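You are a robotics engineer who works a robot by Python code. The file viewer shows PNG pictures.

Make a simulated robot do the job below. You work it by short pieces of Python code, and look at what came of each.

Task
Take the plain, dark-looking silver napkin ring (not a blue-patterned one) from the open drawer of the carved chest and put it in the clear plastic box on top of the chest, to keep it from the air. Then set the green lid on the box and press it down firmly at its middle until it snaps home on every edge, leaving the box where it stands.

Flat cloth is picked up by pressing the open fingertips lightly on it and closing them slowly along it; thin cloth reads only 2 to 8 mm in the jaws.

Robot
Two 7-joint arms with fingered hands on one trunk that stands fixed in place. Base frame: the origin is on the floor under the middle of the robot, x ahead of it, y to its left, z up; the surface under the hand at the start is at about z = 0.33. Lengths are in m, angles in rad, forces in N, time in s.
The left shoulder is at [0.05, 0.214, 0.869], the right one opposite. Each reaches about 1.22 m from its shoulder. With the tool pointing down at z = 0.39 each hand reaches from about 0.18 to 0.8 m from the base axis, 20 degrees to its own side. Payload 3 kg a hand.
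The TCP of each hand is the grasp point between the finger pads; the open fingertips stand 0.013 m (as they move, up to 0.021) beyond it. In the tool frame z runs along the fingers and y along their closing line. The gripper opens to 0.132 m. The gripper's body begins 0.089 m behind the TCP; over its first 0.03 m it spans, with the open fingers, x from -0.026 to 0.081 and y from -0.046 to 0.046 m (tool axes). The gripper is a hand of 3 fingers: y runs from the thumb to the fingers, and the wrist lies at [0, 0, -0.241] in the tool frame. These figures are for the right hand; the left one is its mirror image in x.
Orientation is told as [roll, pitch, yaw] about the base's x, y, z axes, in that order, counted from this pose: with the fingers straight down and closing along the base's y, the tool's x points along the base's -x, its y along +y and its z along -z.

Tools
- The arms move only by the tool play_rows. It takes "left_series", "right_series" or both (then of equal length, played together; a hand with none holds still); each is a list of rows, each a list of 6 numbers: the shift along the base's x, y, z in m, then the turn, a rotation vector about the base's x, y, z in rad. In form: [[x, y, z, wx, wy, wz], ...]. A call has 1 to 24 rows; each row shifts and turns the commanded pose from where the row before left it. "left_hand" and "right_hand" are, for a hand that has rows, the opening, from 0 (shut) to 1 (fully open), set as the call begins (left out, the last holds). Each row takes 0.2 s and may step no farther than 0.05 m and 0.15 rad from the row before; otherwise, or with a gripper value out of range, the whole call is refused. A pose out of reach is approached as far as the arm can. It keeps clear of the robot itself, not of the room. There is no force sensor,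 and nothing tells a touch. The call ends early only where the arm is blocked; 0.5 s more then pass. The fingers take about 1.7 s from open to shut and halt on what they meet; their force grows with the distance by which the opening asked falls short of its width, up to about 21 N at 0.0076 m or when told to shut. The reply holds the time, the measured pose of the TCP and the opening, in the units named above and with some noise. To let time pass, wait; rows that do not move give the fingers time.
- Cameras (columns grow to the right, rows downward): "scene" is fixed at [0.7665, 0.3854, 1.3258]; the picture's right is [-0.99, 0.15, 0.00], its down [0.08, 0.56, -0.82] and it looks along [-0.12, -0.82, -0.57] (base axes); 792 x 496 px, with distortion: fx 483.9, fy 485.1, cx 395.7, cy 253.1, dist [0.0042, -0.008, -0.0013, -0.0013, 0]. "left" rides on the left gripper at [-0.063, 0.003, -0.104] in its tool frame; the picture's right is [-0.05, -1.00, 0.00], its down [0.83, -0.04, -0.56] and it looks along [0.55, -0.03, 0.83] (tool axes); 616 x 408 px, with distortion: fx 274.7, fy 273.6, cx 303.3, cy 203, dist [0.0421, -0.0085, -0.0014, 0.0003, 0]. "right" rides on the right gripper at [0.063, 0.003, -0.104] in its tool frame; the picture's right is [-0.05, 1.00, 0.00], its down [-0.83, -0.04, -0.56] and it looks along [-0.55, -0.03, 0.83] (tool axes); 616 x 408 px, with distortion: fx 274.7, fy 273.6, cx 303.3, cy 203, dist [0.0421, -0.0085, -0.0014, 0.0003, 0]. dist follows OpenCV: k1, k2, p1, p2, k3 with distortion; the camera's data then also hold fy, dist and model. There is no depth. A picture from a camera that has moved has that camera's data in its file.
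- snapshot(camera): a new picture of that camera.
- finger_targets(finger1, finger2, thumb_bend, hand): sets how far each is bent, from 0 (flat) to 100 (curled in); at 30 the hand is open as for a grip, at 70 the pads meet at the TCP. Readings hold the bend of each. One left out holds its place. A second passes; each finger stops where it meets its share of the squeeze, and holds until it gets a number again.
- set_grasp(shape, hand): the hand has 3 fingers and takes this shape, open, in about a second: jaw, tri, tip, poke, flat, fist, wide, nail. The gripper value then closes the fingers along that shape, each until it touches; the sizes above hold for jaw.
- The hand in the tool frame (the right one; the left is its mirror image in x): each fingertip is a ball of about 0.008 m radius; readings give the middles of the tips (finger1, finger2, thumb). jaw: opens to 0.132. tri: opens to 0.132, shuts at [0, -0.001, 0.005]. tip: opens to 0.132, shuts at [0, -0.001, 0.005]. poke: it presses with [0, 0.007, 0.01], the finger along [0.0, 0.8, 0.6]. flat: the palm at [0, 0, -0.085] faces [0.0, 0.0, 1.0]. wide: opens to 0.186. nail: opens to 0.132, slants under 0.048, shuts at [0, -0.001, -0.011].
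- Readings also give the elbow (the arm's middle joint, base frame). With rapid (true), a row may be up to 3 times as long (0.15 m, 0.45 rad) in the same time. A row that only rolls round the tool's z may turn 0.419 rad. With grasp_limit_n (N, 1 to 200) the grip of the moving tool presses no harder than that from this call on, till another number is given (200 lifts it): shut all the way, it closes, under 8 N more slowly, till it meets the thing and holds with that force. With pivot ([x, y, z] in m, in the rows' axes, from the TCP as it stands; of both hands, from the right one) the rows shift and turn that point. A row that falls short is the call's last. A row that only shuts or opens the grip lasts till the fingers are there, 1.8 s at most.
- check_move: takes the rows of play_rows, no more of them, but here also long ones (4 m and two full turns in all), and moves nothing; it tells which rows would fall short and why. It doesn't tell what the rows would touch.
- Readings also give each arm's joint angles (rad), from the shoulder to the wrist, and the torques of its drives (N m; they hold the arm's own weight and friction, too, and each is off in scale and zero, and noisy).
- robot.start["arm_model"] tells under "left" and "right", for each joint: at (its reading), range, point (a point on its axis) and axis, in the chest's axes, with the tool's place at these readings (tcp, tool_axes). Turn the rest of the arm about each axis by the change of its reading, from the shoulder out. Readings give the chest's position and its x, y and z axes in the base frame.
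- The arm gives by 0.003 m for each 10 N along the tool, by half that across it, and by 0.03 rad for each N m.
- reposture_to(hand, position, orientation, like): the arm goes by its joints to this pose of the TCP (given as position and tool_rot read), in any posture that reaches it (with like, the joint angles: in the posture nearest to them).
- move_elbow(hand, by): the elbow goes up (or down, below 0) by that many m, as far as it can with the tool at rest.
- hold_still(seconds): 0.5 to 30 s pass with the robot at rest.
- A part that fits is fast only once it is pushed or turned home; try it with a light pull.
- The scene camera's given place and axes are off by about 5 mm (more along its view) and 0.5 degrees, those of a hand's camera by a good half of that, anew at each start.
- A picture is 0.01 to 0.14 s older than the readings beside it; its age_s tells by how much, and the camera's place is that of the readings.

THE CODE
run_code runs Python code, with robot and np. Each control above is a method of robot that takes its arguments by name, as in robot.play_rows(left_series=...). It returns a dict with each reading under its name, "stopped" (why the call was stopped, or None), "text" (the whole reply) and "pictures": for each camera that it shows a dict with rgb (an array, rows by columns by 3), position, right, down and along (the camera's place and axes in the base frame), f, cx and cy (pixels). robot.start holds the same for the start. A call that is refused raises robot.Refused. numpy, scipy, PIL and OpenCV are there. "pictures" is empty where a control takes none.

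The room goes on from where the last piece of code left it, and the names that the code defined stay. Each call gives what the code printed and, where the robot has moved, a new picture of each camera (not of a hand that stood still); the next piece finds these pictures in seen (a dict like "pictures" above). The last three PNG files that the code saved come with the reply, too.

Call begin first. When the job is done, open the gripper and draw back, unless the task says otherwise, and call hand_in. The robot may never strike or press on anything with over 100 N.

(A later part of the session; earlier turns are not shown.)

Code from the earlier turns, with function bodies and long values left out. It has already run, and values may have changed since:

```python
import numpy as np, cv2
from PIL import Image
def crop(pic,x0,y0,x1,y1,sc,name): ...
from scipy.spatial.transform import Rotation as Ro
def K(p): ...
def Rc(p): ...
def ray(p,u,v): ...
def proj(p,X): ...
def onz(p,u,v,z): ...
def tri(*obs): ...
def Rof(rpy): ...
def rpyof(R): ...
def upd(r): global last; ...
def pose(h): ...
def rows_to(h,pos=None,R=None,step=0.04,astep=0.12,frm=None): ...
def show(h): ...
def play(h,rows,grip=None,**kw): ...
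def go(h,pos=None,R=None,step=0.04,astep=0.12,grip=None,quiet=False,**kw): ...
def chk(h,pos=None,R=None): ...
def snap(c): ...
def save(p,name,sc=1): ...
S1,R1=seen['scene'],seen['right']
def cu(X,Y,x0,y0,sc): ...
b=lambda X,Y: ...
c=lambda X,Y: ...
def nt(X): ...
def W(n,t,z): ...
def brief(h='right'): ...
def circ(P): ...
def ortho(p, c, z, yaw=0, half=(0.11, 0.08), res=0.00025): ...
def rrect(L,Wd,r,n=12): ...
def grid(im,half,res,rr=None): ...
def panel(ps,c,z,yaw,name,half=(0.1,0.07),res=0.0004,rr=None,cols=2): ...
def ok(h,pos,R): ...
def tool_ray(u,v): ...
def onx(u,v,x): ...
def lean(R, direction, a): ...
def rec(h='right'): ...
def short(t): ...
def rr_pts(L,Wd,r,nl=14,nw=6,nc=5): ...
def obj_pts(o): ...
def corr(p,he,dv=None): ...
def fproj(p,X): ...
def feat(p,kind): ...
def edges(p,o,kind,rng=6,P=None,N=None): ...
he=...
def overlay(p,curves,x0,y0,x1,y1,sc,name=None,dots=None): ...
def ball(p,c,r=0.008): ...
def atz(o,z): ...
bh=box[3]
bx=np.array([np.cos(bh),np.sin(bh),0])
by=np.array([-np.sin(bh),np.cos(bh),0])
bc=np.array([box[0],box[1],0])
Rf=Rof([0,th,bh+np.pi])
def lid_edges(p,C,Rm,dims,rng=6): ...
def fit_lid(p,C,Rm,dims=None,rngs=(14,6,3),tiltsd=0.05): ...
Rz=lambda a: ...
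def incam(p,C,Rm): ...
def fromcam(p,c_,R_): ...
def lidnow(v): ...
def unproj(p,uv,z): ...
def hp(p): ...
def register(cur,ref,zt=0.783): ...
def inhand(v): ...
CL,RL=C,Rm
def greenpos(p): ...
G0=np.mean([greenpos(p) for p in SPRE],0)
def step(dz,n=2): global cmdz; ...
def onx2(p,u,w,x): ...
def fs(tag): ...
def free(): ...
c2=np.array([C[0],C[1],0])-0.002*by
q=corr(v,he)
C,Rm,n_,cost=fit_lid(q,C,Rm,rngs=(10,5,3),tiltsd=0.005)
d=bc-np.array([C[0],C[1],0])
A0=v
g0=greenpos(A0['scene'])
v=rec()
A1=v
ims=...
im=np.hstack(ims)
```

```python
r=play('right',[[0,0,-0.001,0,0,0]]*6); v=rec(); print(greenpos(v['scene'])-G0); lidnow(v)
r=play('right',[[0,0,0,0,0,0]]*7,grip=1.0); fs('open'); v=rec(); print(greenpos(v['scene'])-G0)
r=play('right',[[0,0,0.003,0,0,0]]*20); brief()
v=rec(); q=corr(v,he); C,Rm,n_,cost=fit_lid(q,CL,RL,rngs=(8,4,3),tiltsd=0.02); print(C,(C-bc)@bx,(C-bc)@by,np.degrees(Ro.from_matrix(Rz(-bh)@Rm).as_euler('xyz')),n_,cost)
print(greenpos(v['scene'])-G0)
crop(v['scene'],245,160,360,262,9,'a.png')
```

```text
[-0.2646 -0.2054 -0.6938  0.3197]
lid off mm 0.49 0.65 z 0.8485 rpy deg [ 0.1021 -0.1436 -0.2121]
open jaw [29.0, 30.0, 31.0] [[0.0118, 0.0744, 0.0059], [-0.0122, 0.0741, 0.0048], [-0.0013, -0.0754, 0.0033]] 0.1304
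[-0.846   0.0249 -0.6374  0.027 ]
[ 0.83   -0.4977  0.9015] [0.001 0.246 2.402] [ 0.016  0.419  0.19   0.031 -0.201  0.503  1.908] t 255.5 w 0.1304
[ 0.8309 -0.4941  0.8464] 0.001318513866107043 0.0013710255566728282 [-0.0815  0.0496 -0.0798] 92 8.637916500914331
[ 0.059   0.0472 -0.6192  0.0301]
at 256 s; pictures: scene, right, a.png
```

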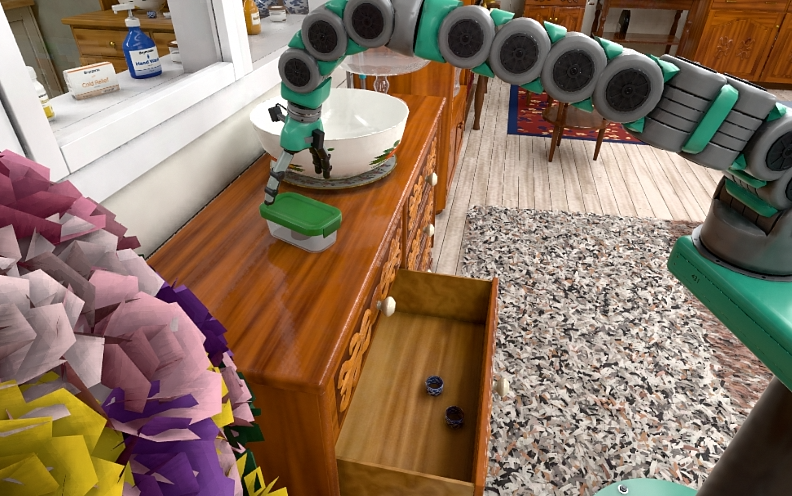

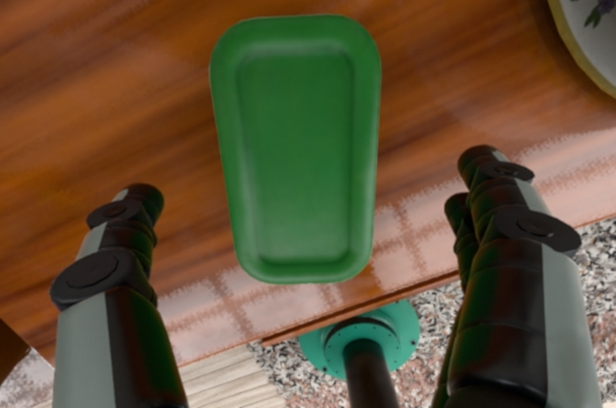

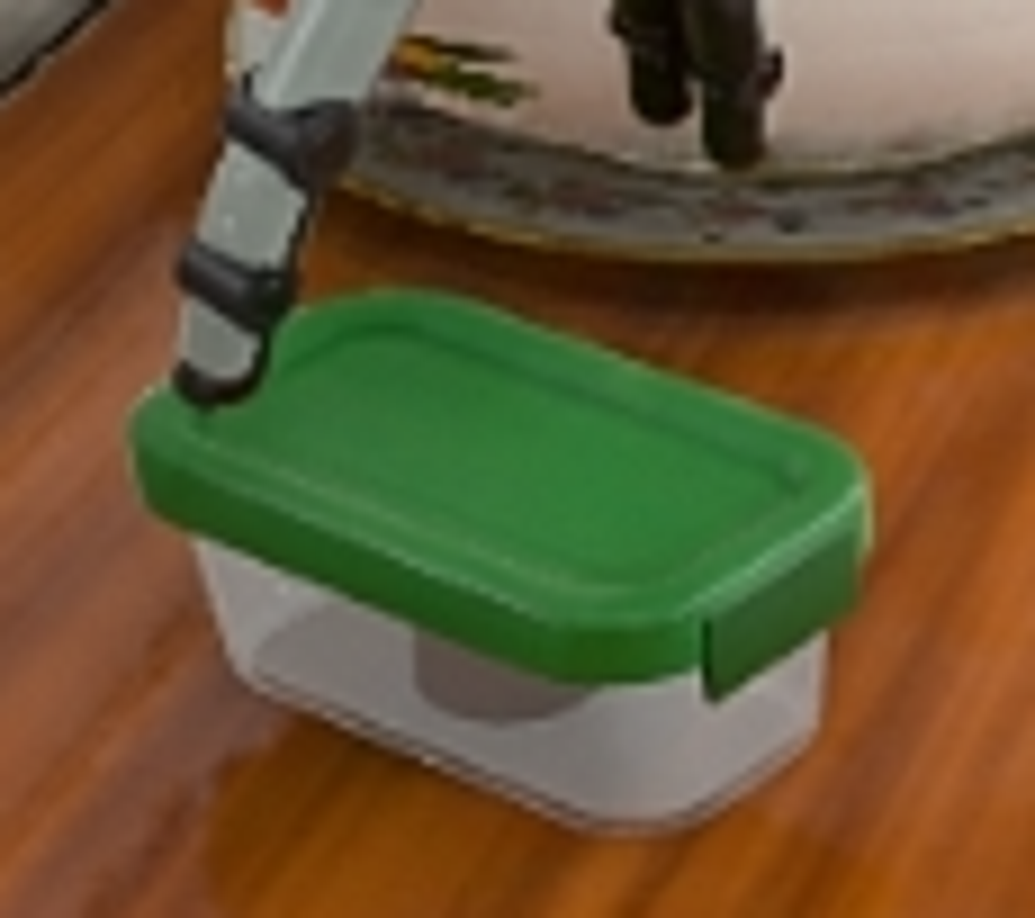

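```python
r=go('right',[0.76,-0.43,0.97],Rof([0,0.1,-3.1]),step=0.01,astep=0.06,quiet=True)
r=go('right',[0.66,-0.35,1.03],Rof([0,0,-1.7]),step=0.015,astep=0.08,quiet=True)
r=go('right',[0.60,-0.29,1.07],Rof([0,0,-0.35]),step=0.015,astep=0.08)
v=rec()
for nm,X in (('blue1',[0.5473,-0.4249,0.3505]),('blue2',[0.5191,-0.3228,0.3496]),('blue3',onz(R1,363,20,0.35))): print(nm,fproj(v,np.array(X)))
save(v,'a.png',2)
```

```text
right pos [0.6011, -0.2911, 1.0707] rot [0.002, -0.001, -0.349] w 0.1304 bend [29.0, 30.0, 31.0] 
  q [-0.073, 0.136, 0.152, 0.291, -0.278, 0.515, -1.267] tau [0.3, -10.54, -3.44, -4.6, 0.23, -0.22, -0.04] elbow [0.3574, -0.278, 1.419]
blue1 [[247.8902  47.3248]]
blue2 [[278.695   15.9769]]
blue3 [[368.6101  25.0678]]
at 267 s; pictures: scene, right, a.png
```

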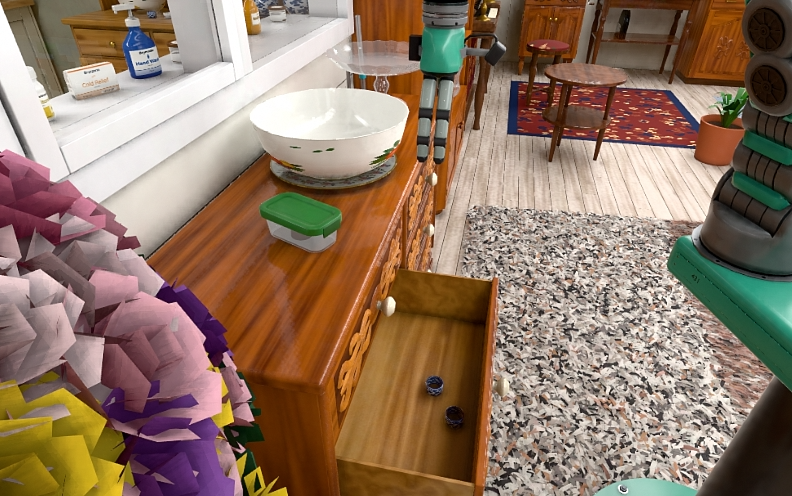

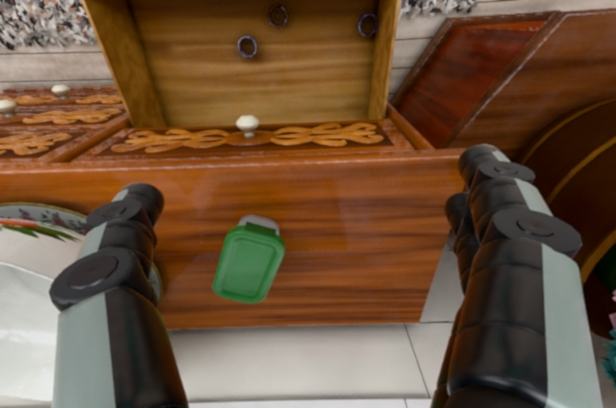

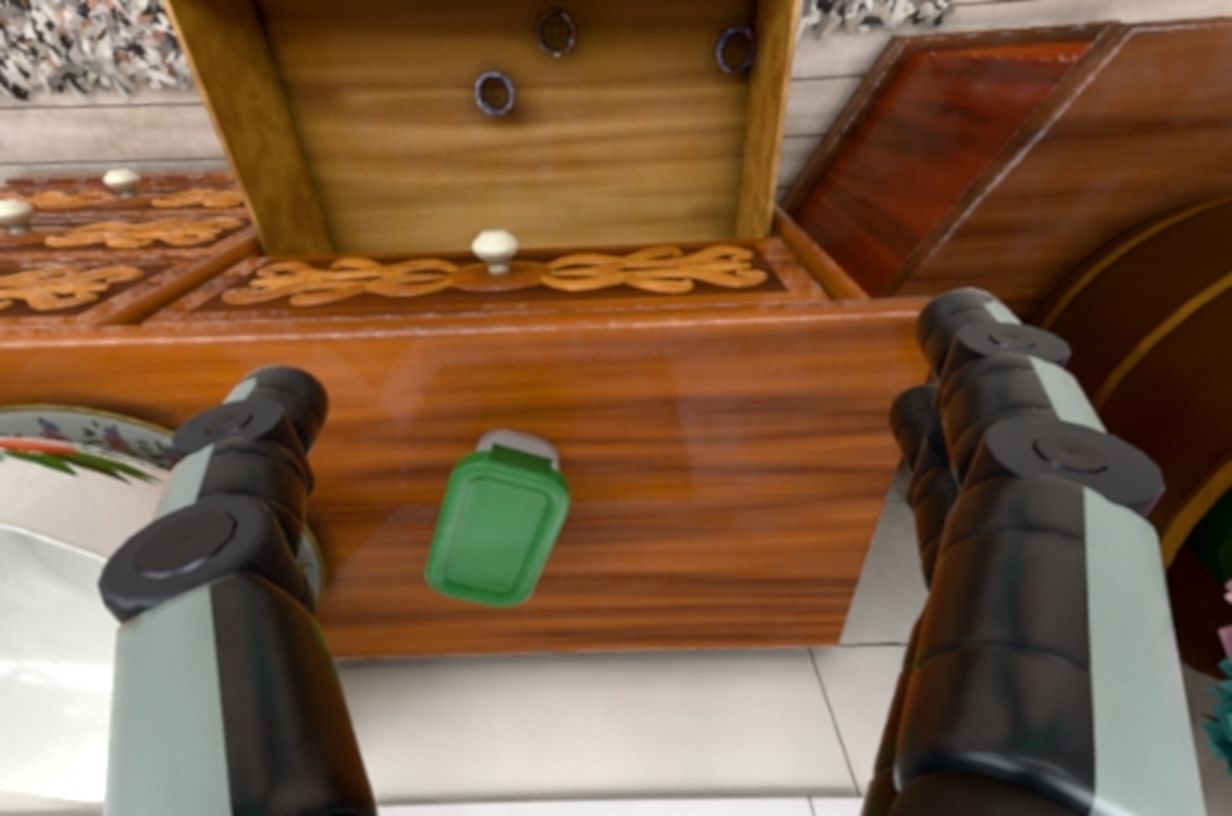

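Request:
hand_in()

```text
Handed in.
```

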